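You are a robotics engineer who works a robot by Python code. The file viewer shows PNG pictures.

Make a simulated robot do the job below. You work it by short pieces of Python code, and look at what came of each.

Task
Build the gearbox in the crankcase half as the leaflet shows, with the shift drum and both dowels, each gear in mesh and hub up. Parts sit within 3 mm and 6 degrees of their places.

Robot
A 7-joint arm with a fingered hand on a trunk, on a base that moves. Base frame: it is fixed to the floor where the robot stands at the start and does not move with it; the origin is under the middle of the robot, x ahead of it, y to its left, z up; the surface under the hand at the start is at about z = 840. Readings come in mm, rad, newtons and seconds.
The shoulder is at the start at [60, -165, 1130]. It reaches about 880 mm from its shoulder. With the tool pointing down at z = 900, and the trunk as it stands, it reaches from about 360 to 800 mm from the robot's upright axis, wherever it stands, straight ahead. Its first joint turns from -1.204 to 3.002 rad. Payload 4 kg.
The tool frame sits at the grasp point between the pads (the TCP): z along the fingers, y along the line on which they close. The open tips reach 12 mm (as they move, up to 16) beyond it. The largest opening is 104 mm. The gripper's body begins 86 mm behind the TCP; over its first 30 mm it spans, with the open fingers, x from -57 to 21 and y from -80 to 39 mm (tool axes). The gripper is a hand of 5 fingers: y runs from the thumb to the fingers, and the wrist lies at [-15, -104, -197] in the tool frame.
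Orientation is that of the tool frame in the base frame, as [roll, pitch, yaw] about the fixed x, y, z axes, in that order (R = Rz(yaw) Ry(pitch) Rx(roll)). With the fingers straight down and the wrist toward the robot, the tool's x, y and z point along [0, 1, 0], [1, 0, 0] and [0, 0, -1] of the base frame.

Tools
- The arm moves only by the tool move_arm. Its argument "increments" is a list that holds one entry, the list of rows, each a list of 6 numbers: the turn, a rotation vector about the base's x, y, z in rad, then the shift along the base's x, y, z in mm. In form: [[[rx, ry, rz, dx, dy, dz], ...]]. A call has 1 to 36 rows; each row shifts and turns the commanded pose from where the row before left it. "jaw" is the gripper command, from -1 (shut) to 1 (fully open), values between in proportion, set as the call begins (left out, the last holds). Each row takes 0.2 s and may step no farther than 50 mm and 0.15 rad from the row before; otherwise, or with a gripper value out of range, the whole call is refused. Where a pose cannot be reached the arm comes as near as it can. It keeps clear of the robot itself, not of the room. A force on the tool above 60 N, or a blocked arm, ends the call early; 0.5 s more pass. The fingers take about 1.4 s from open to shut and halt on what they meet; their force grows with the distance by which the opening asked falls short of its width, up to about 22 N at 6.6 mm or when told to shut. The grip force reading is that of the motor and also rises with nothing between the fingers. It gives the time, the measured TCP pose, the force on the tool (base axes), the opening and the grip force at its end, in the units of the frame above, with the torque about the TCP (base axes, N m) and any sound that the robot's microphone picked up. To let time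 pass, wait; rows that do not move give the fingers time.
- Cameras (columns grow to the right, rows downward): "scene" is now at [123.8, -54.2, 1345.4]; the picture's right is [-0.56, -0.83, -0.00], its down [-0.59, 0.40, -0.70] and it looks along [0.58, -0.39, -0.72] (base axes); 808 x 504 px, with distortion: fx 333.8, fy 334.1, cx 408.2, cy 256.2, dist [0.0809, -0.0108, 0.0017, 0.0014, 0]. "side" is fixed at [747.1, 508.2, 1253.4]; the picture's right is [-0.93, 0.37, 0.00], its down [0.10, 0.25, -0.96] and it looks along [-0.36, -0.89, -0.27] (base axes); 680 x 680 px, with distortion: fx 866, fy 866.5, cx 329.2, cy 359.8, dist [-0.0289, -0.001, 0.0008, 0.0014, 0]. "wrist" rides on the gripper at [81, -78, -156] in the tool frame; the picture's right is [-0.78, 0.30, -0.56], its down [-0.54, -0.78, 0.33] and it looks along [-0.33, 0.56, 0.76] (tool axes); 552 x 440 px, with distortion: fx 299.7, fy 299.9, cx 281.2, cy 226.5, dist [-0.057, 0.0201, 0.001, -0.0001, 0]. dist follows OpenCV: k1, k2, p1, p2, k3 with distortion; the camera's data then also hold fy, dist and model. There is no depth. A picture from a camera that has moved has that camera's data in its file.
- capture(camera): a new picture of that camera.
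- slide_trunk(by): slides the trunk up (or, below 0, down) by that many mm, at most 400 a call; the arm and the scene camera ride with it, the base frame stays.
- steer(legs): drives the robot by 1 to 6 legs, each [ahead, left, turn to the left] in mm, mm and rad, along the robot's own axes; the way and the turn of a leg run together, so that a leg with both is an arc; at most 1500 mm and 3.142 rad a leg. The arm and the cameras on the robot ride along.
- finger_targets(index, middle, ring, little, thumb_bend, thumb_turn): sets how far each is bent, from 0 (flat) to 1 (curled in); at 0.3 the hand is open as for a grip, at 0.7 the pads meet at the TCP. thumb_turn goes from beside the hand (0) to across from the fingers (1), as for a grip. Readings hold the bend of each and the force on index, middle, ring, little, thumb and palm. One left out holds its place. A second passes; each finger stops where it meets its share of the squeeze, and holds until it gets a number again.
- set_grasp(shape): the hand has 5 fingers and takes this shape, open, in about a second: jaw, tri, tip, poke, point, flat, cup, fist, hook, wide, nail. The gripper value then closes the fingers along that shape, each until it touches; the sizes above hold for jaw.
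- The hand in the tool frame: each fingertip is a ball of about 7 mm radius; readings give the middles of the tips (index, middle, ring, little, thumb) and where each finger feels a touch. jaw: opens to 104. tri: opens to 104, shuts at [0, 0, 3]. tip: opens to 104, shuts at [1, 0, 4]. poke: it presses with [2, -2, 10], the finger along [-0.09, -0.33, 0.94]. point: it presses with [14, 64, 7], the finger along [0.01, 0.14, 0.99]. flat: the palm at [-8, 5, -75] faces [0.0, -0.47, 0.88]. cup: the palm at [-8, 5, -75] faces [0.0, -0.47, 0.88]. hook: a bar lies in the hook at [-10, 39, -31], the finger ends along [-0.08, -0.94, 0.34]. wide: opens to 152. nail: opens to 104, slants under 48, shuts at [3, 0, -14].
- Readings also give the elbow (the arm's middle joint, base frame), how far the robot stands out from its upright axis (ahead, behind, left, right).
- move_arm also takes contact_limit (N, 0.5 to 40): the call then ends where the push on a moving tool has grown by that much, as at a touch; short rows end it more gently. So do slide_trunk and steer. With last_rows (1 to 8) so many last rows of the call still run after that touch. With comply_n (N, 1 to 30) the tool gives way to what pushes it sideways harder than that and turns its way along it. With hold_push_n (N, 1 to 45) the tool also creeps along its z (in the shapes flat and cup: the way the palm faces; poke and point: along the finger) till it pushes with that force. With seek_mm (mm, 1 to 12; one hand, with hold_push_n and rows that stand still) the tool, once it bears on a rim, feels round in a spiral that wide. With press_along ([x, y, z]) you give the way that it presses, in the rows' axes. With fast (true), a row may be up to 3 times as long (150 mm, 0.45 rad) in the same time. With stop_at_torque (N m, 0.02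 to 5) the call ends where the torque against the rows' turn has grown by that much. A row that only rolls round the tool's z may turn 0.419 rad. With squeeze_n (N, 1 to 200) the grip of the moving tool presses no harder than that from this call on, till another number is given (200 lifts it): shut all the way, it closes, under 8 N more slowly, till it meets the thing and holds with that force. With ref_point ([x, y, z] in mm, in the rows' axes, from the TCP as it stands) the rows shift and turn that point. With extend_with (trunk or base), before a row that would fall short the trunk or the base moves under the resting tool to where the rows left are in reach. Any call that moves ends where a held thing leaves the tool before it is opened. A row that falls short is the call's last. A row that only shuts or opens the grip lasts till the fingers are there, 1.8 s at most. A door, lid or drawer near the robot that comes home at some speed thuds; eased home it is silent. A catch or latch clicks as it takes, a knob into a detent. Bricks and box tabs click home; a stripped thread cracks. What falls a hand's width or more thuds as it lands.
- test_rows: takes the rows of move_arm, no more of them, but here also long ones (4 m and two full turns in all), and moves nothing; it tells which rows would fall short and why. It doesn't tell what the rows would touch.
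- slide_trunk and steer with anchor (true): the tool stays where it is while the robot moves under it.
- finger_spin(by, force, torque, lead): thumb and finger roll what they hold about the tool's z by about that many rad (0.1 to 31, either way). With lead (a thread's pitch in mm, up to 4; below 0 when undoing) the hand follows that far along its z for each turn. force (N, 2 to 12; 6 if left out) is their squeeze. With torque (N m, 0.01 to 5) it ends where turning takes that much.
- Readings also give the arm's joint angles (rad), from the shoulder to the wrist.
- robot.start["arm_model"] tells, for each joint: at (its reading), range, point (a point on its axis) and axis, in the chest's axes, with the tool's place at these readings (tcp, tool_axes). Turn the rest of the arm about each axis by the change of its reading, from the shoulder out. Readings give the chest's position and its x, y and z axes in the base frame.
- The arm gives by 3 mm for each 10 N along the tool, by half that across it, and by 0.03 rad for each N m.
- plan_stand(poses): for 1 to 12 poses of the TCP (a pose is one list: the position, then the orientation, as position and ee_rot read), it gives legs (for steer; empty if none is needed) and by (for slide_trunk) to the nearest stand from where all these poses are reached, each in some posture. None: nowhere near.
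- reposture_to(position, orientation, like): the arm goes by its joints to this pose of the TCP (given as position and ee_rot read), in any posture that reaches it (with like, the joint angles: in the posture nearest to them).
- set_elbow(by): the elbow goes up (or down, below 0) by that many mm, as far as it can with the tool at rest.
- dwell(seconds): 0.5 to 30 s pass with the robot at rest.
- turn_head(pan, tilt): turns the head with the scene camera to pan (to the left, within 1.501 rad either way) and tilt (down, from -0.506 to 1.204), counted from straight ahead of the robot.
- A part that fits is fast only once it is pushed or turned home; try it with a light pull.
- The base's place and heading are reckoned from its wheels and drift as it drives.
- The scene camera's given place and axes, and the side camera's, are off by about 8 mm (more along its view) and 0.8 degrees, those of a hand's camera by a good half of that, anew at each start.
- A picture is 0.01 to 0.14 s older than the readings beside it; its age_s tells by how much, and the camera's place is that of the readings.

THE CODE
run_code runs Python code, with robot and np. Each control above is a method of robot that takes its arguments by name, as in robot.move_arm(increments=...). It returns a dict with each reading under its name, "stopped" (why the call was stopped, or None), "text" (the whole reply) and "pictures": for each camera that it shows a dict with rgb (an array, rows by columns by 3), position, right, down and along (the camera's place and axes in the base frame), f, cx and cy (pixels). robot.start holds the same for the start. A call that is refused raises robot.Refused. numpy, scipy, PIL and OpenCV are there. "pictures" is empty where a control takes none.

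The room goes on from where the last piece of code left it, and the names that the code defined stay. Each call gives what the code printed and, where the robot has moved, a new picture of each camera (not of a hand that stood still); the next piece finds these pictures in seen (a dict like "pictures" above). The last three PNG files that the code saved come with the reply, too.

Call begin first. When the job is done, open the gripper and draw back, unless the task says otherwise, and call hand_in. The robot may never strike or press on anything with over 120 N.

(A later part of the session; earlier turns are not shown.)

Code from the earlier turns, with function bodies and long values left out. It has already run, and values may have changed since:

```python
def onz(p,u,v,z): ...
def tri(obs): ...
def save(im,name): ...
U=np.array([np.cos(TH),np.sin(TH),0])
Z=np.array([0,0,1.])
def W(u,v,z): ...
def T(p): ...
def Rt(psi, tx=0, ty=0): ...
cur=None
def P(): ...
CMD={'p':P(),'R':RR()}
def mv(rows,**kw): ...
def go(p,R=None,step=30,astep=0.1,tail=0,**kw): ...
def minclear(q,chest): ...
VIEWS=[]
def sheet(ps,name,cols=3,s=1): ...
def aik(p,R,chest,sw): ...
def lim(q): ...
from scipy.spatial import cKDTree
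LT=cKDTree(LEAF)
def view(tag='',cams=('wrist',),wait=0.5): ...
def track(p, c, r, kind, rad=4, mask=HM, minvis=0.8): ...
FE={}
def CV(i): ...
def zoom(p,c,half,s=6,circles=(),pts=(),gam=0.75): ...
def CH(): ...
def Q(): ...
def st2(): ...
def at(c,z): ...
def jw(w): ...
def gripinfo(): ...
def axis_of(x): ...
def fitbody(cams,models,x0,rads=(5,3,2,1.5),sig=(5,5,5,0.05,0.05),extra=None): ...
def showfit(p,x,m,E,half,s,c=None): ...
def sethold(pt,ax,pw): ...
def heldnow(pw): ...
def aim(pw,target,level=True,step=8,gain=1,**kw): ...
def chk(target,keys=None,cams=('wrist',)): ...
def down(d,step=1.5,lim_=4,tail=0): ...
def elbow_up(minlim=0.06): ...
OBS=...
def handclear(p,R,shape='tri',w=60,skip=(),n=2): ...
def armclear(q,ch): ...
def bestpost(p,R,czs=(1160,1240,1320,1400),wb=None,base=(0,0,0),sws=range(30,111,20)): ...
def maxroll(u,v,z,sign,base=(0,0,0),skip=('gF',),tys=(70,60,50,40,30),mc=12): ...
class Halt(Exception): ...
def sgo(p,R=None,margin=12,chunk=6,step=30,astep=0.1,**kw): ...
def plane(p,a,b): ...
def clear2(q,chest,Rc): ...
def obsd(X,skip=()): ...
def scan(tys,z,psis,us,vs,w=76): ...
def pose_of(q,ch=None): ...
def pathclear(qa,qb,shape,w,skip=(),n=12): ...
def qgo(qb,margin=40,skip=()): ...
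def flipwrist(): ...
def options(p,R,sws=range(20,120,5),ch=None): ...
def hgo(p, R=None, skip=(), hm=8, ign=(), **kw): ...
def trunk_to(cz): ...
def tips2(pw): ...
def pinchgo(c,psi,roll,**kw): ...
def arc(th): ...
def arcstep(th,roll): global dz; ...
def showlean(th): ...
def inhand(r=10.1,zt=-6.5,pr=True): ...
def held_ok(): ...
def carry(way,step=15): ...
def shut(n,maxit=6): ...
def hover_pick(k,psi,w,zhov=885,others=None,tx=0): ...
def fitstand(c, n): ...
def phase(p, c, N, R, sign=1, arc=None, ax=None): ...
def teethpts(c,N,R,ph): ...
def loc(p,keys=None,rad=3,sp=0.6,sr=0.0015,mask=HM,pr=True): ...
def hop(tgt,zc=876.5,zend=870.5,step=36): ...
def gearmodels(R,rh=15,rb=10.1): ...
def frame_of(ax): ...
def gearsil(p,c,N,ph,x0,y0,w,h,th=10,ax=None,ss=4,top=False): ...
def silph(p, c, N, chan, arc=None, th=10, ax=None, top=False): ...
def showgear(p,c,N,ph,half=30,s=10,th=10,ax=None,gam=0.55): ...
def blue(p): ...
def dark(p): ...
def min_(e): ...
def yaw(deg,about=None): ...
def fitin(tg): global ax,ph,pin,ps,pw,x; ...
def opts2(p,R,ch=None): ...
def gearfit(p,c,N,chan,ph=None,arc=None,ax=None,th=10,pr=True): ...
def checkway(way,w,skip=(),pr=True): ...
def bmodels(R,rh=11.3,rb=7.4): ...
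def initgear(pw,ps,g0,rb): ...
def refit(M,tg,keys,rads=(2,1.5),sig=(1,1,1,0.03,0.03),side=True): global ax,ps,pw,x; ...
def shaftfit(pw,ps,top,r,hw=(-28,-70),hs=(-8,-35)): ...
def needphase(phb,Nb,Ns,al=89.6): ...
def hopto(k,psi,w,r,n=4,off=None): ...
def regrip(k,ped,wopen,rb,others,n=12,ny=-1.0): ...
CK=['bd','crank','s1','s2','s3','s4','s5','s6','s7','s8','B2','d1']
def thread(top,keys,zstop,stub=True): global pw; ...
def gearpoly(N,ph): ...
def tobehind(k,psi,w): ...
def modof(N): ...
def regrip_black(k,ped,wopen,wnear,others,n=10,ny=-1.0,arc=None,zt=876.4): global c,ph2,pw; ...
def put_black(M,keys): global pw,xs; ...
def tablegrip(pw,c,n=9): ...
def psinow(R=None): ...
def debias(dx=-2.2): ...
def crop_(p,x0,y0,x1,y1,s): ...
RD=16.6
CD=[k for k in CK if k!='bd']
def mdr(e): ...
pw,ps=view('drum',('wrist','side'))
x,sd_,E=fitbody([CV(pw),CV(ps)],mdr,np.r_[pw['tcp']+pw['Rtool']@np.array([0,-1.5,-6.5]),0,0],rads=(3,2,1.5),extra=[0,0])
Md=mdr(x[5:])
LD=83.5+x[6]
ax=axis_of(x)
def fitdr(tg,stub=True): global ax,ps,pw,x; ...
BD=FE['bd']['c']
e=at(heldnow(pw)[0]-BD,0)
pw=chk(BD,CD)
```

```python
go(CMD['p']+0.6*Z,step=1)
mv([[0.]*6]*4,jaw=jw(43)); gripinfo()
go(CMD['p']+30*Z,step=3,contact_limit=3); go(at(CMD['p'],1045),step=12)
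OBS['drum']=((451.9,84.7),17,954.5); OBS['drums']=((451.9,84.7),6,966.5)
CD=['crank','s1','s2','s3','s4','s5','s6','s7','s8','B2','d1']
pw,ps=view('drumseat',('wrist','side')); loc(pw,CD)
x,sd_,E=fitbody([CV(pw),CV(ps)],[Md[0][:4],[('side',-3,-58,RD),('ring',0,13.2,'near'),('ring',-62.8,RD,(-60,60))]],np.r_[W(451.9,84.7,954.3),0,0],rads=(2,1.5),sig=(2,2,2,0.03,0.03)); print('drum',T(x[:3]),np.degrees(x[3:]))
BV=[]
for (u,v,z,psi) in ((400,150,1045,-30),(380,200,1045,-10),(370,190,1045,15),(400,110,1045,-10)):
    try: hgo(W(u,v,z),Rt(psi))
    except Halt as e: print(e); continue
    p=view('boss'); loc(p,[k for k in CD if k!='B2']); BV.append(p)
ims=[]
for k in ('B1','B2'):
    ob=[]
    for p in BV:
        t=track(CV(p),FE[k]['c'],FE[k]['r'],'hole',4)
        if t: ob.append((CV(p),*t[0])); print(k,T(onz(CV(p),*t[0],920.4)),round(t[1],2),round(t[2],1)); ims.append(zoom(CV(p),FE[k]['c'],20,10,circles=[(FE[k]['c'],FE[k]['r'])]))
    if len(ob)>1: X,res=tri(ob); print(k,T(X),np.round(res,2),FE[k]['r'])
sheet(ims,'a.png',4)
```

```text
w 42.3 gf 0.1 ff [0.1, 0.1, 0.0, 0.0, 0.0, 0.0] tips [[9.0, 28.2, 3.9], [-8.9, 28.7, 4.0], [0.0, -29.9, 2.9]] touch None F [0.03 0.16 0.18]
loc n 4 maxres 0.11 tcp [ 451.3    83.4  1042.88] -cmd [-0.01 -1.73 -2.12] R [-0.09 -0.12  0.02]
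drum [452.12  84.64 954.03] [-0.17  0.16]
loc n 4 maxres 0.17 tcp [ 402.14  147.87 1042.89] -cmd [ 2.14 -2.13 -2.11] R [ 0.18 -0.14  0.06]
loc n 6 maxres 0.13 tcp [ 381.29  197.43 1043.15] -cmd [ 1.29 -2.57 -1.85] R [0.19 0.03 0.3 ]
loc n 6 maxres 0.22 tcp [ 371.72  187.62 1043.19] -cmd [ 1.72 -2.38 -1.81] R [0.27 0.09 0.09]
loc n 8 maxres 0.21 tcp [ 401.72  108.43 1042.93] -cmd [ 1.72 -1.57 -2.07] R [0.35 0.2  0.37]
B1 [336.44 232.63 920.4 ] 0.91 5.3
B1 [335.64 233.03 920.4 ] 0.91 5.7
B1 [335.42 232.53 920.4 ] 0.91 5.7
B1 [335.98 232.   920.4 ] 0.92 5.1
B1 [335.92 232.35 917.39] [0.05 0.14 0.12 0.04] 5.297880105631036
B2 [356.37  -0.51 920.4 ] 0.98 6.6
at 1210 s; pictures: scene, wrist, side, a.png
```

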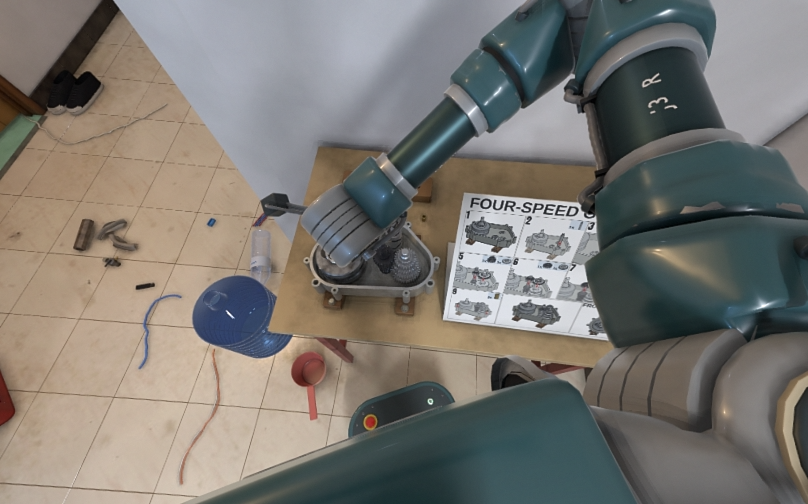

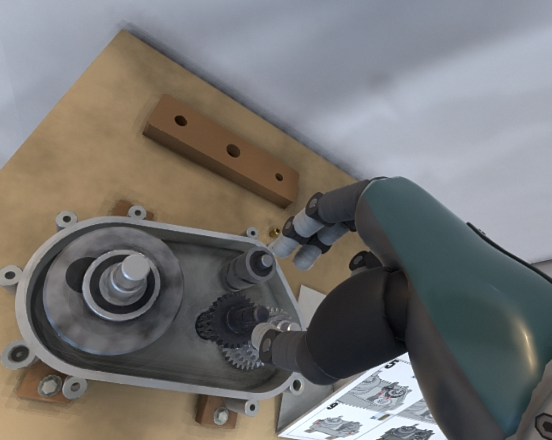

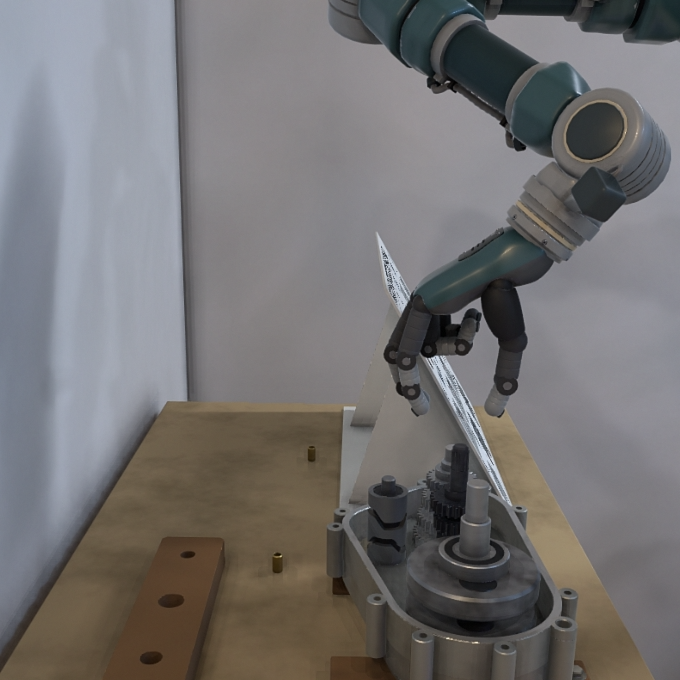

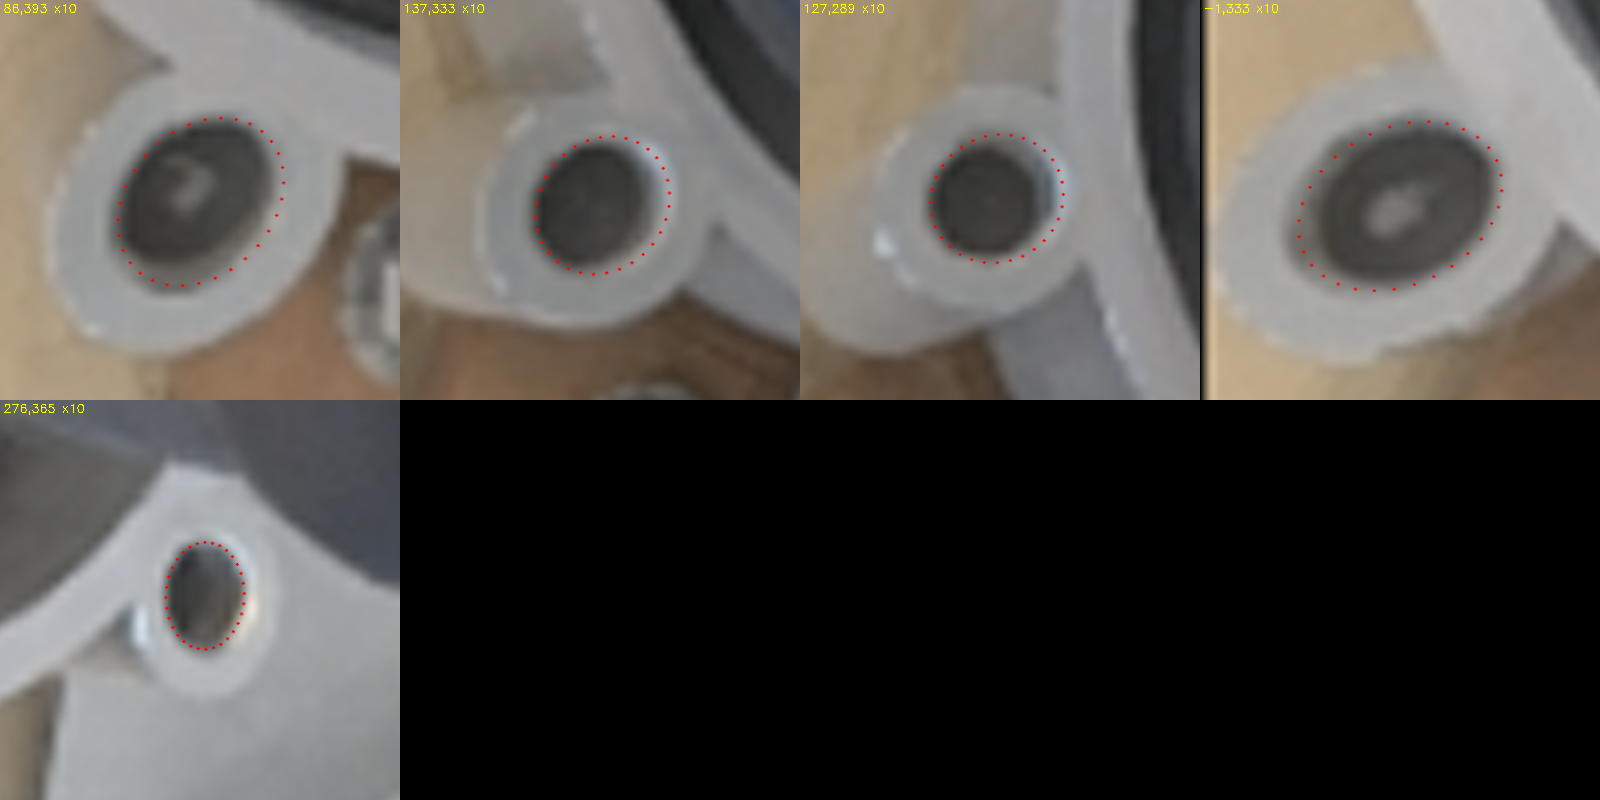

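```python
FE['B1']['c']=W(335.9,232.35,920.4); B1=FE['B1']['c']; B2=W(356.4,-0.8,920.3)
for nm,p in (('B1',at(B1,931)),('B2',at(B2,931)),('d1',at(FE['d1']['c'],858)),('d2',at(FE['d2']['c'],858))):
    for psi in range(-180,181,15):
        r=[[h for h in handclear(p,Rt(psi),sh,18,(nm,'table','case') if nm[0]=='B' else (nm,'table'),1)][0] for sh in ('tri','tip')]
        if max(r)[0]>2:
            o=opts2(p,Rt(psi))
            if o: print(nm,psi,r,o)
```

```text
B1 -150 [(3, 'crank', 15), (3, 'crank', 13)] {'n': (0.42, 90, 107), 'p': (0.42, 90, 107)}
B1 -135 [(9, 'crank', 14), (9, 'crank', 12)] {'n': (0.36, 90, 115), 'p': (0.36, 90, 115)}
B1 -120 [(3, 'crank', 0), (11, 'crank', 0)] {'n': (0.28, 90, 123), 'p': (0.28, 90, 123)}
B1 -105 [(-3, 'crank', 1), (6, 'crank', 2)] {'n': (0.25, 80, 154), 'p': (0.25, 80, 154)}
B1 45 [(1, 'crank', 7), (4, 'cranks', 26)] {'n': (0.57, 110, 39), 'p': (0.09, 60, 157)}
B1 60 [(7, 'crank', 7), (10, 'crank', 12)] {'n': (0.57, 110, 40), 'p': (0.02, 90, 83)}
B1 75 [(5, 'crank', 15), (5, 'crank', 13)] {'n': (0.6, 110, 42), 'p': (0.18, 110, 42)}
d1 -180 [(13, 'case', 38), (13, 'case', 36)] {'n': (0.4, 90, 36), 'p': (0.49, 70, 51)}
d1 -165 [(7, 'case', 28), (7, 'case', 26)] {'n': (0.21, 100, 26), 'p': (0.47, 60, 54)}
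d1 -135 [(6, 'case', 28), (6, 'case', 26)] {'p': (0.43, 60, 59)}
d1 -120 [(15, 'case', 28), (15, 'case', 26)] {'p': (0.43, 70, 50)}
d1 -105 [(20, 'case', 27), (20, 'case', 25)] {'n': (0.04, 40, 59), 'p': (0.46, 70, 48)}
d1 -90 [(27, 'case', 27), (27, 'case', 25)] {'n': (0.14, 80, 28), 'p': (0.49, 70, 43)}
d1 -75 [(28, 'case', 19), (28, 'case', 17)] {'n': (0.21, 70, 34), 'p': (0.51, 70, 34)}
d1 -60 [(20, 'case', 19), (20, 'case', 17)] {'n': (0.27, 60, 37), 'p': (0.32, 60, 37)}
d1 -45 [(15, 'case', 19), (15, 'case', 17)] {'n': (0.13, 50, 35), 'p': (0.13, 50, 35)}
d1 90 [(32, 'case', 5), (32, 'leaf', 43)] {'p': (0.74, 70, 26), 'n': (0.63, 70, 26)}
d1 105 [(22, 'case', 5), (24, 'case', 5)] {'p': (0.97, 80, 27), 'n': (0.73, 80, 27)}
d1 120 [(14, 'case', 5), (16, 'case', 5)] {'p': (0.95, 80, 37), 'n': (0.69, 80, 37)}
d1 135 [(10, 'case', 5), (10, 'case', 5)] {'p': (0.84, 80, 43), 'n': (0.78, 90, 30)}
d1 150 [(12, 'case', 5), (12, 'case', 5)] {'n': (0.68, 80, 46), 'p': (0.71, 70, 56)}
d1 165 [(10, 'case', 12), (16, 'case', 11)] {'n': (0.56, 70, 54), 'p': (0.59, 70, 54)}
d1 180 [(13, 'case', 38), (13, 'case', 36)] {'n': (0.4, 90, 36), 'p': (0.49, 70, 51)}
d2 105 [(24, 'leaf', 0), (28, 'leaf', 43)] {'p': (0.41, 40, 28)}
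d2 120 [(21, 'leaf', 0), (24, 'leaf', 3)] {'p': (0.68, 50, 33), 'n': (0.29, 50, 33)}
d2 135 [(15, 'leaf', 3), (17, 'leaf', 3)] {'n': (0.53, 60, 27), 'p': (0.7, 60, 27)}
at 1210 s; pictures: none, as the robot has not moved
```

```python
def opts3(p,R,ch=None):
    ch=CH() if ch is None else ch; best={}
    for sw in range(20,125,8):
        for q in aik(p,R,ch,sw):
            if q[1]<1.57 and lim(q)>0.08:
                k='p' if q[5]>0 else 'n'; mc=minclear(q,ch); v=(mc[0],mc[1],round(float(lim(q)),2),sw)
                if (k not in best or v[0]>best[k][0]): best[k]=v
    return best
for nm,p in (('B2',at(B2,931)),('d2',at(FE['d2']['c'],858))):
    for psi in range(-180,180,15):
        r=[[h for h in handclear(p,Rt(psi),sh,18,(nm,'table','case') if nm[0]=='B' else (nm,'table'),2)] for sh in ('tri','tip')]
        if max(r)[0][0]>-2: print(nm,psi,r,opts3(p,Rt(psi)))
L=np.asarray(LT.data); print(L.min(0),L.max(0)); s=L[(L[:,1]>-60)]; print([ (z,np.round(s[abs(s[:,2]-z)<6][:,0].min()),np.round(s[abs(s[:,2]-z)<6][:,0].max()),np.round(s[abs(s[:,2]-z)<6][:,1].max())) for z in range(850,1100,25)])
```

```text
B2 -135 [[(6, 'gCo', 16), (7, 'leaf', 0)], [(6, 'gCo', 14), (7, 'out', 17)]] {'n': (20, 'cam', 0.13, 52), 'p': (20, 'cam', 0.13, 52)}
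B2 -120 [[(2, 'leaf', 1), (6, 'gCo', 16)], [(6, 'gCo', 14), (7, 'out', 17)]] {'n': (17, 'palm', 0.12, 52), 'p': (17, 'palm', 0.12, 52)}
B2 -105 [[(-2, 'leaf', 2), (8, 'gCo', 16)], [(4, 'leaf', 1), (8, 'gCo', 14)]] {'n': (12, 'palm', 0.11, 52), 'p': (12, 'palm', 0.11, 52)}
B2 -90 [[(-4, 'leaf', 3), (13, 'gCo', 16)], [(0, 'leaf', 2), (13, 'gCo', 14)]] {'n': (7, 'palm', 0.09, 52), 'p': (7, 'palm', 0.09, 52)}
B2 -45 [[(-8, 'leaf', 11), (30, 'gBo', 14)], [(-1, 'leaf', 10), (30, 'gBo', 12)]] {'p': (-11, 'palm', 0.1, 60)}
B2 -30 [[(-3, 'leaf', 12), (25, 'gAo', 0)], [(0, 'leaf', 11), (33, 'gAo', 0)]] {'p': (-15, 'palm', 0.16, 68), 'n': (-15, 'palm', 0.09, 76)}
B2 45 [[(-2, 'gCh', 3), (0, 'leaf', 27)], [(-1, 'gCh', 3), (0, 'leaf', 25)]] {'n': (-5, 'palm', 0.16, 60)}
B2 60 [[(-1, 'gCh', 10), (1, 'gCo', 10)], [(1, 'gCh', 3), (2, 'gCo', 3)]] {'n': (-2, 'palm', 0.21, 60), 'p': (-2, 'palm', 0.11, 100)}
B2 75 [[(-1, 'gCh', 10), (1, 'gCo', 10)], [(6, 'gCo', 3), (6, 'leaf', 13)]] {'n': (-2, 'palm', 0.24, 60), 'p': (-2, 'palm', 0.18, 76)}
B2 90 [[(2, 'leaf', 16), (4, 'gCo', 10)], [(2, 'leaf', 14), (10, 'out', 20)]] {'n': (-4, 'palm', 0.25, 60), 'p': (-4, 'palm', 0.22, 60)}
d2 -180 [[(10, 'leaf', 10), (114, 'wall', 44)], [(10, 'leaf', 3), (114, 'wall', 42)]] {'p': (10, 'palm', 0.19, 36), 'n': (10, 'palm', 0.1, 60)}
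d2 -165 [[(9, 'leaf', 10), (109, 'wall', 46)], [(13, 'leaf', 3), (109, 'wall', 44)]] {'p': (7, 'palm', 0.15, 36)}
d2 -150 [[(10, 'leaf', 38), (99, 'wall', 46)], [(10, 'leaf', 36), (99, 'wall', 44)]] {'p': (5, 'palm', 0.11, 36)}
d2 -135 [[(8, 'leaf', 38), (95, 'wall', 45)], [(8, 'leaf', 36), (95, 'wall', 43)]] {'p': (5, 'palm', 0.24, 44), 'n': (-24, 'fore', 0.12, 108)}
d2 -120 [[(10, 'leaf', 38), (99, 'wall', 45)], [(10, 'leaf', 36), (99, 'wall', 43)]] {'p': (7, 'palm', 0.2, 44), 'n': (1, 'fore', 0.12, 84)}
d2 -105 [[(12, 'leaf', 28), (110, 'wall', 45)], [(12, 'leaf', 26), (110, 'wall', 43)]] {'p': (10, 'palm', 0.17, 44), 'n': (10, 'palm', 0.09, 52)}
d2 -90 [[(16, 'leaf', 28), (129, 'wall', 45)], [(16, 'leaf', 26), (129, 'wall', 43)]] {'n': (6, 'fore', 0.13, 44), 'p': (6, 'fore', 0.15, 44)}
d2 -75 [[(24, 'leaf', 27), (153, 'wall', 45)], [(24, 'leaf', 25), (153, 'wall', 43)]] {'n': (-15, 'fore', 0.14, 44), 'p': (-15, 'fore', 0.14, 44)}
d2 -60 [[(16, 'leaf', 44), (179, 'case', 44)], [(16, 'leaf', 42), (179, 'case', 42)]] {'n': (-33, 'fore', 0.59, 92), 'p': (-34, 'fore', 0.18, 76)}
d2 -45 [[(2, 'leaf', 44), (174, 'case', 45)], [(2, 'leaf', 42), (174, 'case', 43)]] {'n': (-34, 'fore', 0.78, 84), 'p': (-37, 'w6', 0.17, 44)}
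d2 90 [[(4, 'leaf', 45), (177, 'wall', 38)], [(4, 'leaf', 43), (177, 'wall', 36)]] {'p': (5, 'cam', 0.29, 36), 'n': (4, 'fore', 0.18, 52)}
d2 105 [[(24, 'leaf', 0), (162, 'wall', 44)], [(28, 'leaf', 43), (162, 'wall', 42)]] {'p': (28, 'cam', 0.09, 28), 'n': (26, 'fore', 0.08, 44)}
d2 120 [[(21, 'leaf', 0), (143, 'wall', 44)], [(24, 'leaf', 3), (143, 'wall', 42)]] {'p': (33, 'palm', 0.1, 28), 'n': (33, 'palm', 0.18, 44)}
d2 135 [[(15, 'leaf', 3), (128, 'wall', 44)], [(17, 'leaf', 3), (128, 'wall', 42)]] {'p': (27, 'palm', 0.1, 28), 'n': (27, 'palm', 0.13, 36)}
d2 150 [[(10, 'leaf', 3), (117, 'wall', 44)], [(12, 'leaf', 3), (117, 'wall', 42)]] {'n': (21, 'palm', 0.09, 28), 'p': (21, 'palm', 0.09, 28)}
d2 165 [[(9, 'leaf', 3), (113, 'wall', 44)], [(10, 'leaf', 3), (113, 'wall', 42)]] {'n': (15, 'palm', 0.11, 36), 'p': (15, 'palm', 0.23, 36)}
[ 284. -463.  840.] [ 490.  -35. 1100.]
[(850, np.float64(295.0), np.float64(490.0), np.float64(-35.0)), (875, np.float64(317.0), np.float64(318.0), np.float64(-35.0)), (900, np.float64(333.0), np.float64(334.0), np.float64(-36.0)), (925, np.float64(344.0), np.float64(350.0), np.float64(-36.0)), (950, np.float64(360.0), np.float64(361.0), np.float64(-36.0)), (975, np.float64(377.0), np.float64(377.0), np.float64(-37.0)), (1000, np.float64(393.0), np.float64(393.0), np.float64(-37.0)), (1025, np.float64(404.0), np.float64(410.0), np.float64(-37.0)), (1050, np.float64(420.0), np.float64(426.0), np.float64(-37.0)), (1075, np.float64(436.0), np.float64(437.0), np.float64(-38.0))]
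at 1210 s; pictures: none, as the robot has not moved
```

```python
for psi in list(range(-180,-120,5))+[120,135,150,165]:
    p=at(B2,931); print(psi,handclear(p,Rt(psi),'tri',14,('case',),3),opts3(p,Rt(psi)).get('p'))
for v0 in (-80,-110,-150,-200,-255,-330,-400):
    s=L[abs(L[:,1]-v0)<8]; print(v0,[(z,int(s[abs(s[:,2]-z)<6][:,0].max())) for z in range(850,1100,40)])
pics=[p for p in VIEWS if p['tag']=='gCseat'][0]; pc=CV(pics)
im=zoom(pc,(260,130),(130,130),3,gam=0.8); save(im,'a.png')
for uv in [(195,211),(278,56),(224,169),(270,79),(227,96)]: print(uv,T(onz(pc,*uv,846)))
print(T(pc['position']))
```

```text
-180 [(-14, 'leaf', 45), (22, 'out', 27), (23, 'gBo', 14)] (-14, 'cam', 0.13, 52)
-175 [(-20, 'leaf', 45), (20, 'gCo', 16), (21, 'gBo', 14)] (-19, 'cam', 0.13, 52)
-170 [(-17, 'leaf', 46), (18, 'gCo', 16), (20, 'gBo', 15)] (-16, 'cam', 0.13, 52)
-165 [(-14, 'leaf', 46), (16, 'gCo', 16), (18, 'gBo', 15)] (-13, 'cam', 0.13, 52)
-160 [(-10, 'leaf', 46), (14, 'gCo', 16), (16, 'out', 19)] (-10, 'cam', 0.13, 52)
-155 [(-7, 'leaf', 46), (13, 'gCo', 16), (14, 'out', 19)] (-7, 'cam', 0.13, 52)
-150 [(-3, 'leaf', 45), (11, 'gCo', 16), (12, 'out', 19)] (-3, 'cam', 0.13, 52)
-145 [(3, 'leaf', 45), (10, 'gCo', 16), (10, 'out', 19)] (3, 'cam', 0.13, 52)
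-140 [(9, 'gCo', 16), (9, 'leaf', 0), (9, 'out', 19)] (11, 'cam', 0.13, 52)
-135 [(8, 'gCo', 16), (8, 'leaf', 1), (8, 'out', 19)] (20, 'cam', 0.13, 52)
-130 [(6, 'leaf', 1), (7, 'gCo', 16), (7, 'out', 19)] (20, 'palm', 0.12, 52)
-125 [(4, 'leaf', 1), (7, 'gCo', 16), (7, 'out', 19)] (19, 'palm', 0.12, 52)
120 [(-6, 'leaf', 42), (-1, 'out', 25), (14, 'gCh', 22)] (-22, 'w6', 0.26, 60)
135 [(-12, 'leaf', 44), (4, 'out', 25), (16, 'gCh', 26)] (-29, 'w6', 0.49, 68)
150 [(-19, 'leaf', 44), (10, 'out', 27), (18, 'gCh', 27)] (-24, 'w6', 0.47, 68)
165 [(-4, 'leaf', 44), (14, 'out', 27), (20, 'gCh', 27)] (-13, 'w6', 0.7, 84)
-80 [(850, 488), (890, 327), (930, 349), (970, 376), (1010, 397), (1050, 424), (1090, 446)]
-110 [(850, 488), (890, 469), (930, 454), (970, 442), (1010, 427), (1050, 424), (1090, 445)]
-150 [(850, 486), (890, 468), (930, 453), (970, 441), (1010, 426), (1050, 422), (1090, 444)]
-200 [(850, 485), (890, 466), (930, 451), (970, 439), (1010, 424), (1050, 421), (1090, 443)]
-255 [(850, 483), (890, 464), (930, 449), (970, 438), (1010, 422), (1050, 419), (1090, 441)]
-330 [(850, 481), (890, 462), (930, 446), (970, 435), (1010, 420), (1050, 417), (1090, 439)]
-400 [(850, 479), (890, 459), (930, 444), (970, 432), (1010, 417), (1050, 415), (1090, 437)]
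(195, 211) [490.91 -40.73 846.  ]
(278, 56) [ 479.28 -459.7   846.  ]
(224, 169) [ 479.81 -126.04  846.  ]
(270, 79) [ 474.04 -376.61  846.  ]
(227, 96) [ 526.9  -261.33  846.  ]
[ 541.79  156.08 1198.69]
at 1210 s; pictures: a.png
```

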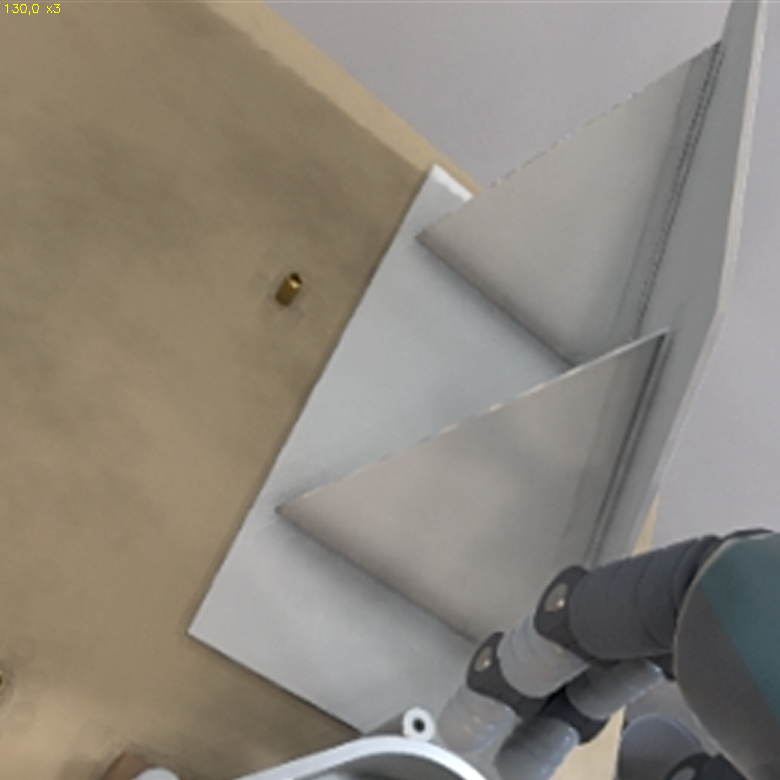

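```python
L0=L.copy()
panel_u=lambda z: 295+(z-850)*(437-295)/(1075-850.)
wedge=(L0[:,0]>panel_u(L0[:,2])+14)&(L0[:,2]>853)
keep=~wedge|(abs(L0[:,1]+126)<14)|(abs(L0[:,1]+377)<14)
LT=cKDTree(L0[keep]); print(len(L0),keep.sum())
for psi in (-165,-150,-135,-120,-105): print(psi,handclear(at(FE['d2']['c'],858),Rt(psi),'tri',24,('d2','table'),2),opts3(at(FE['d2']['c'],858),Rt(psi)).get('p'))
hgo(W(500,90,1050),Rt(-70),jaw=jw(26)); hgo(W(555,30,1010),Rt(-92)); elbow_up(0.2); hgo(W(551.5,24.2,885),Rt(-92),step=20,skip=('d1',)); elbow_up(0.2); st2()
pw,ps=view('d1',('wrist','side')); loc(pw,['s4','s5','s3','d2'])
c=FE['d1']['c']; print(FE['d1'])
sheet([zoom(CV(pw),c-8*Z,25,14,circles=[(c,4.75),(c-18*Z,4.75)]),zoom(CV(ps),c-8*Z,25,14,circles=[(c,4.75),(c-18*Z,4.75)])],'a.png',2)
```

```text
2490 2093
-165 [(15, 'leaf', 7), (109, 'wall', 46)] (40, 'palm', 0.15, 36)
-150 [(15, 'leaf', 7), (99, 'wall', 46)] (40, 'palm', 0.11, 36)
-135 [(17, 'leaf', 7), (95, 'wall', 45)] (40, 'palm', 0.24, 44)
-120 [(20, 'leaf', 7), (99, 'wall', 45)] (40, 'palm', 0.2, 44)
-105 [(24, 'leaf', 7), (110, 'wall', 45)] (26, 'fore', 0.17, 44)
uvz [554.12  21.59 883.4 ] sw 54 q [ 1.32  0.26 -2.3   1.07 -1.59  1.39 -0.22] lim 0.27 (81, 'fore') fore (81, 178) cz 1404.6 F [-0.28 -0.11 -0.5 ] None
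loc n 2 maxres 0.05 tcp [553.    21.37 882.88] -cmd [ 1.5  -2.83 -2.12] R [-0.13 -0.33  0.24]
{'c': array([ 518.78, -188.7 ,  858.36]), 'r': np.float64(2.8881040567391607), 'kind': 'hole', 'sd': array([0.44, 0.46, 1.53])}
at 1219 s; pictures: scene, wrist, side, a.png
```

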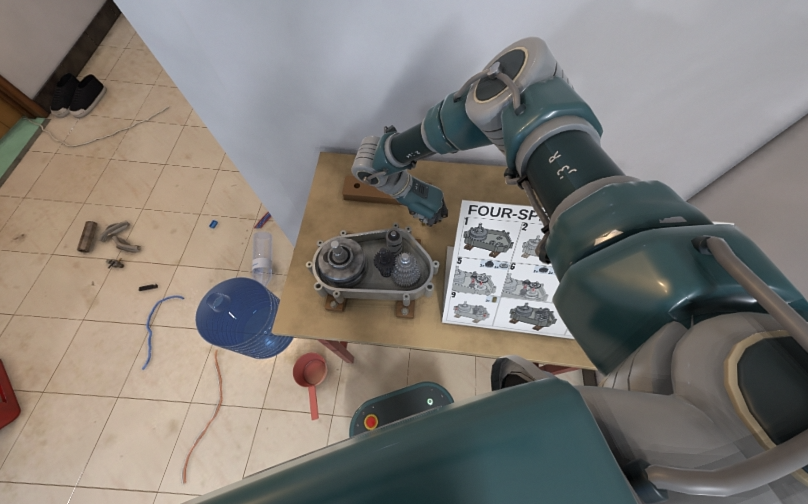

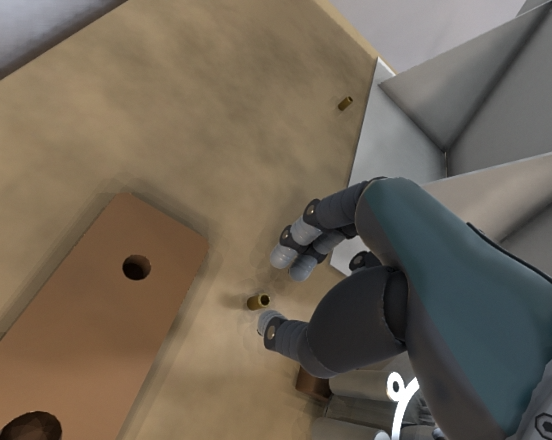

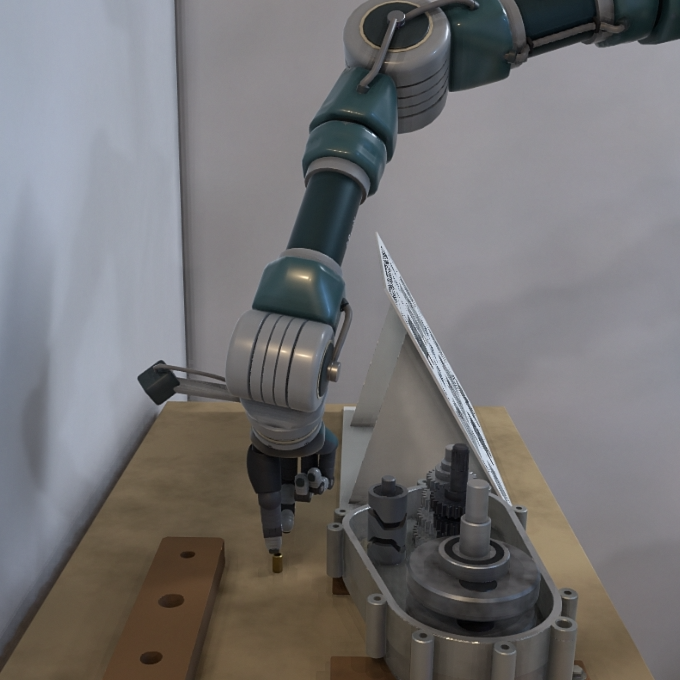

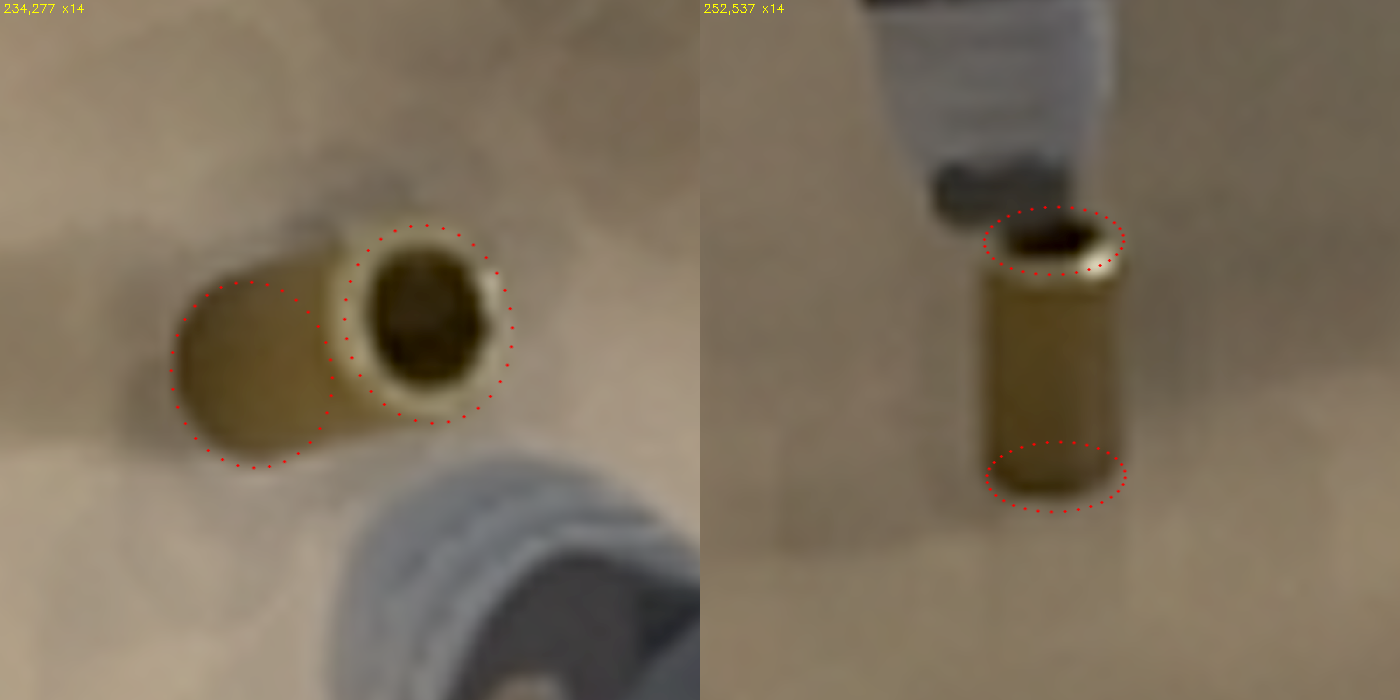

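```python
def seedowel(k,keys,rad=4):
    pw=view(k); loc(pw,keys); t=track(CV(pw),FE[k]['c'],3.1,'hole',rad,mask=None); c=onz(CV(pw),*t[0],858.4)
    h=pw['Rtool'].T@(c-pw['tcp']); print(k,T(c),round(t[1],2),round(t[2],1),'in tool',h); return pw,c,h
pw,c,h=seedowel('d1',['s4','s5','s3','d2'])
want=np.array([0.2,0.7])
go(CMD['p']+pw['Rtool'][:,:2]@(h[:2]-want)-(pw['tcp'][2]-873)*Z,step=5)
pw,c,h=seedowel('d1',['s4','s5','s3','d2'])
go(CMD['p']+pw['Rtool'][:,:2]@(h[:2]-want)-(pw['tcp'][2]-858)*Z,step=3,contact_limit=2)
pw,c,h=seedowel('d1',['s4','s5','s3','d2'])
mv([[0.]*6]*4,jaw=jw(15)); gripinfo()
pw,c,h=seedowel('d1',['s4','s5','s3','d2']); ps=view('d1',('side',),wait=0)
sheet([zoom(CV(pw),c-4*Z,35,10,circles=[(c,4.75)]),zoom(CV(ps),c-4*Z,35,10,circles=[(c,4.75),(c-18*Z,4.75)])],'a.png',2)
```

```text
loc n 2 maxres 0.05 tcp [552.98  21.36 882.82] -cmd [ 1.48 -2.84 -2.18] R [-0.14 -0.33  0.25]
d1 [551.87  24.1  858.4 ] 1.07 6.9 in tool [-1.33 -2.76 24.41]
loc n 1 maxres 0.01 tcp [550.8   25.37 872.66] -cmd [ 0.72 -2.33 -2.49] R [-0.23 -0.2   0.28]
d1 [551.79  24.67 858.4 ] 1.06 7.3 in tool [ 0.97  0.62 14.27]
loc n 1 maxres 0.03 tcp [551.74  25.48 859.54] -cmd [ 0.9  -2.28 -0.95] R [-0.15 -0.33  0.25]
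d1 [552.23  24.45 858.4 ] 1.09 6.0 in tool [0.51 1.02 1.15]
w 13.6 gf 0.0 ff [0.0, 0.0, 0.0, 0.1, 0.0, 0.0] tips [[9.0, 15.2, 3.8], [-9.5, 14.4, 3.8], [0.6, -14.1, 3.4]] touch None F [-0.09  0.1  -0.01]
loc n 1 maxres 0.03 tcp [551.74  25.49 859.53] -cmd [ 0.9  -2.27 -0.97] R [-0.15 -0.33  0.25]
d1 [552.28  24.01 858.4 ] 1.08 5.8 in tool [0.57 1.46 1.14]
at 1225 s; pictures: scene, wrist, side, a.png
```

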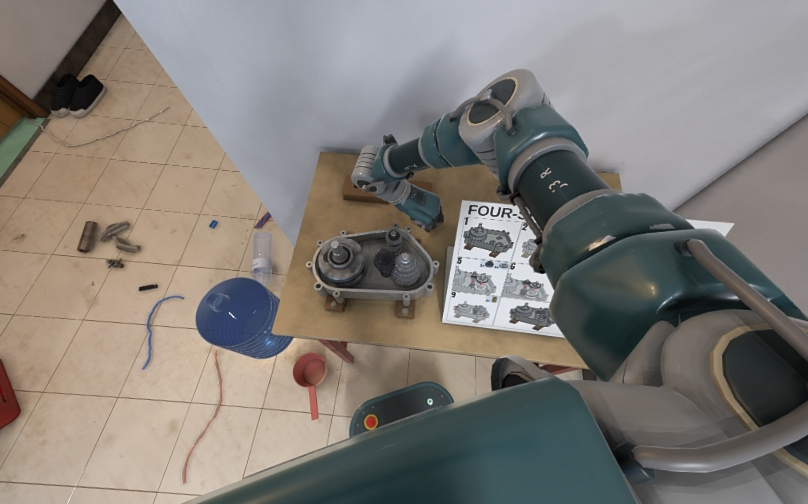

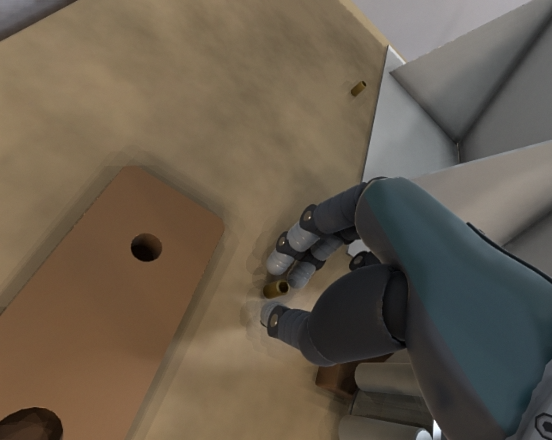

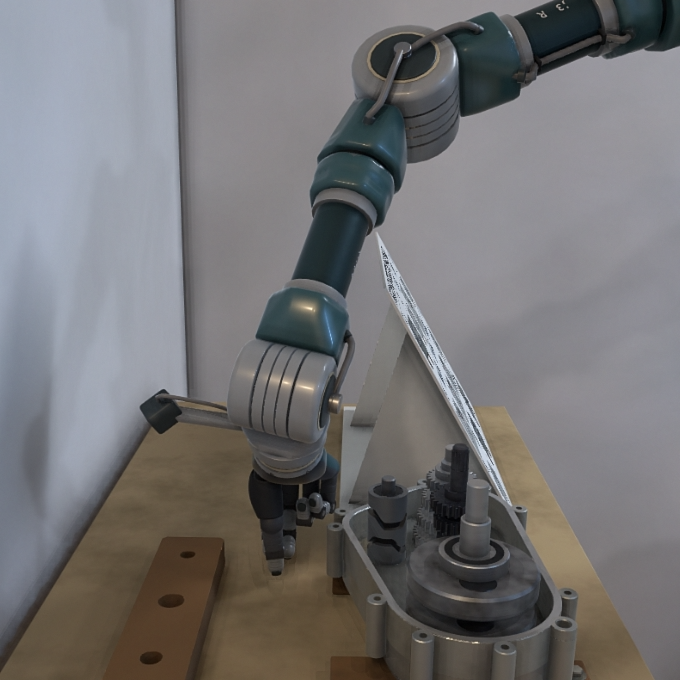

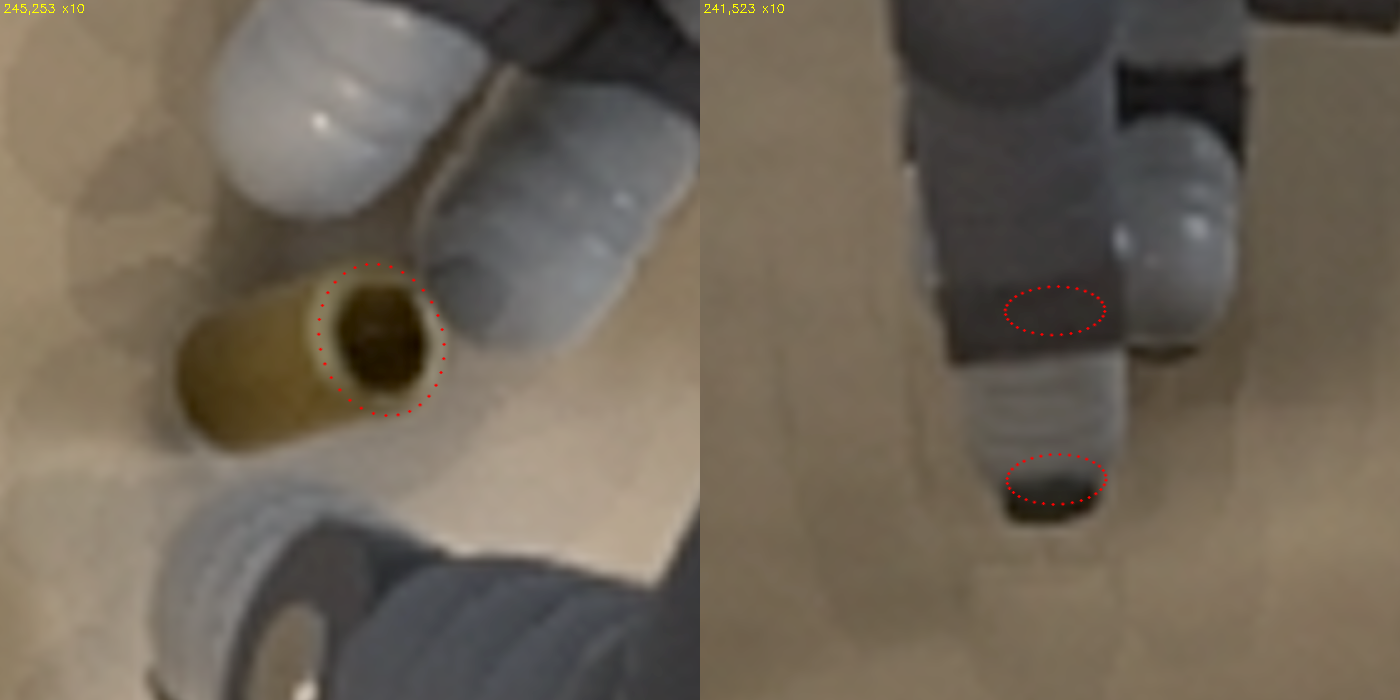

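```python
print(P(),psinow(),Q())
```

```text
[ 520.  -187.3  859.9] -92.0 [ 1.23  0.24 -2.22  0.98 -1.66  1.41 -0.25]
at 1225 s; pictures: none, as the robot has not moved
```

```python
print(CD, cur['shape'],cur['grip_width'],cur['fingertips'])
pw,c,h=seedowel('d1',CD)
sheet([pw['rgb'],zoom(pw,c,40,5.5,circles=[(c,4.75)])],'a.png',2)
```

```text
['crank', 's1', 's2', 's3', 's4', 's5', 's6', 's7', 's8', 'B2', 'd1'] tri 13.8 [[9.0, 15.2, 3.8], [-9.5, 14.4, 3.8], [-24.7, -7.2, -55.4], [-36.0, -8.0, -62.0], [0.6, -14.1, 3.4]]
loc n 0 maxres 0 tcp [552.22  25.55 859.15] -cmd [ 1.38 -2.21 -1.35] R [-0.12 -0.36  0.29]
d1 [552.98  24.25 858.4 ] 1.08 5.8 in tool [0.79 1.27 0.76]
at 1225 s; pictures: scene, wrist, side, a.png
```

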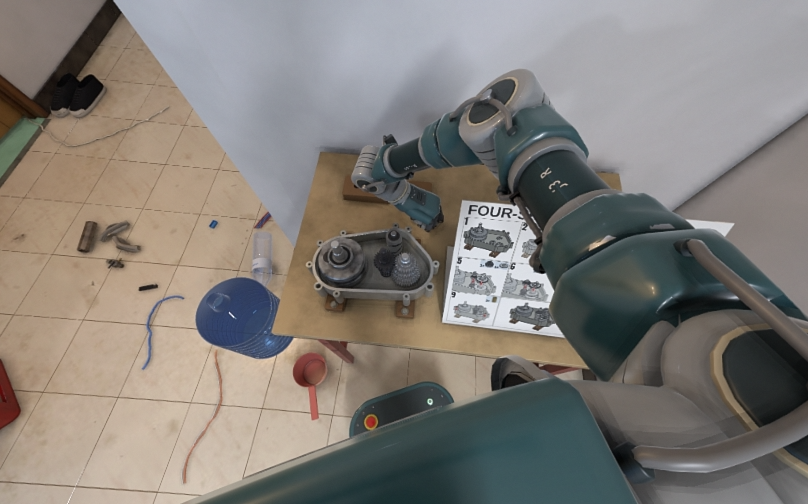

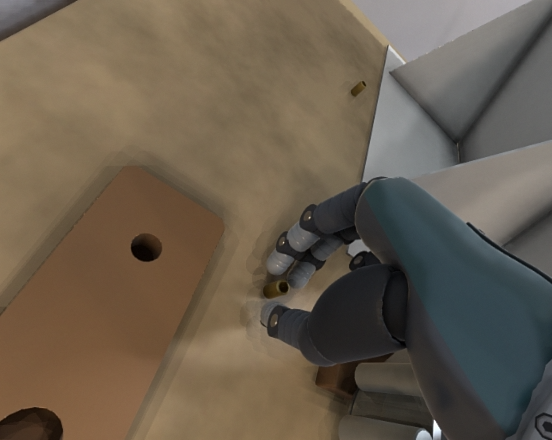

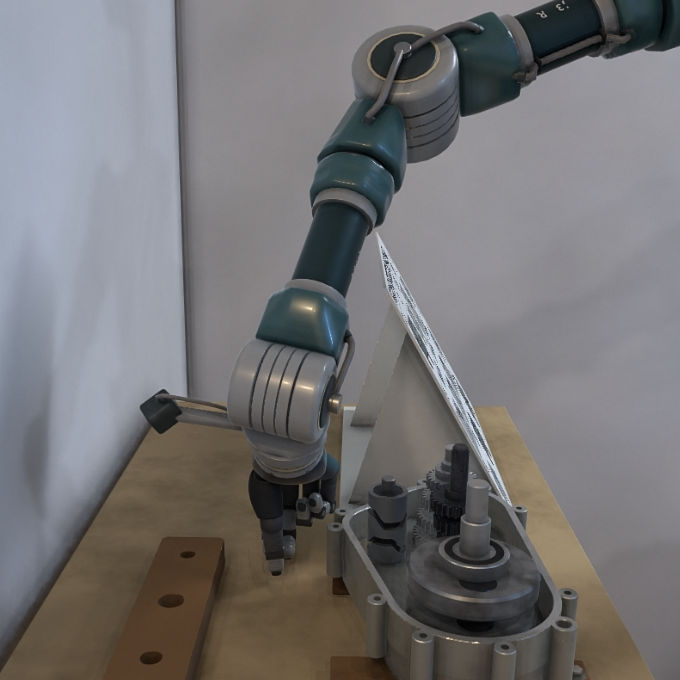

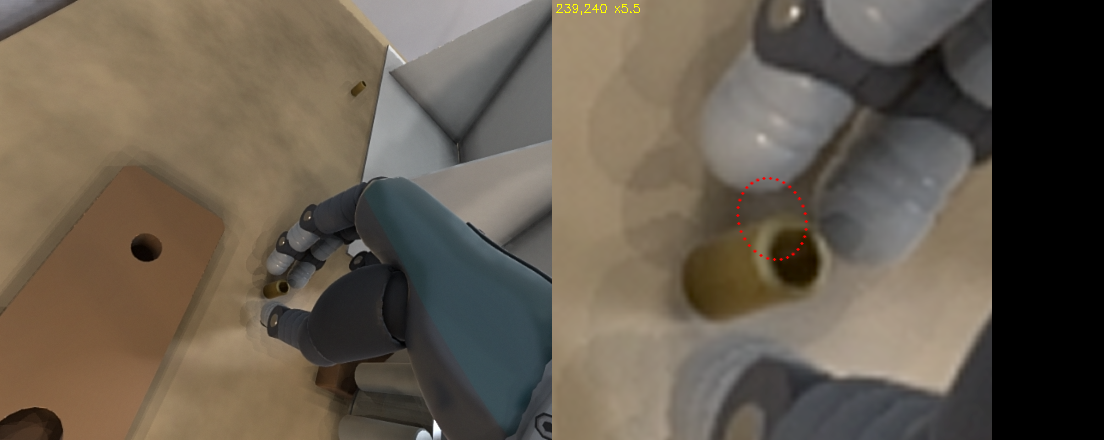

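```python
r=down(1.7,step=1,lim_=3)
pw,c,h=seedowel('d1',CD)
shut(5)
pw2,c2,h2=seedowel('d1',CD)
sheet([zoom(CV(pw),c,40,5.5,circles=[(c,4.75)]),zoom(CV(pw2),c,40,5.5,circles=[(c2,4.75)])],'a.png',2)
```

```text
down: z 857.2 moved 3.3 F [-0.14 -0.11 -0.02] Tq [ 0.01 -0.01 -0.02] 
loc n 0 maxres 0 tcp [551.68  25.37 857.25] -cmd [ 0.84 -2.39 -1.55] R [-0.22 -0.28  0.35]
d1 [552.32  23.68 858.4 ] 1.09 5.7 in tool [ 0.7   1.68 -1.14]
w 0.5 gf 3.6 ff [2.7, 2.2, 0.1, 0.0, 3.9, 0.1] tips [[9.0, 9.3, 4.0], [-7.9, 7.9, 3.8], [-0.6, -7.4, 2.8]] touch [[5.2, 6.8, 3.9], [-4.6, 4.9, 3.8], None, None, [-0.5, -0.8, 2.8]] F [-0.03  0.27 -0.04]
loc n 0 maxres 0 tcp [551.68  25.37 857.2 ] -cmd [ 0.84 -2.39 -1.59] R [-0.22 -0.27  0.35]
d1 [552.1   22.86 858.4 ] 1.06 4.5 in tool [ 0.49  2.51 -1.19]
at 1233 s; pictures: scene, wrist, side, a.png
```

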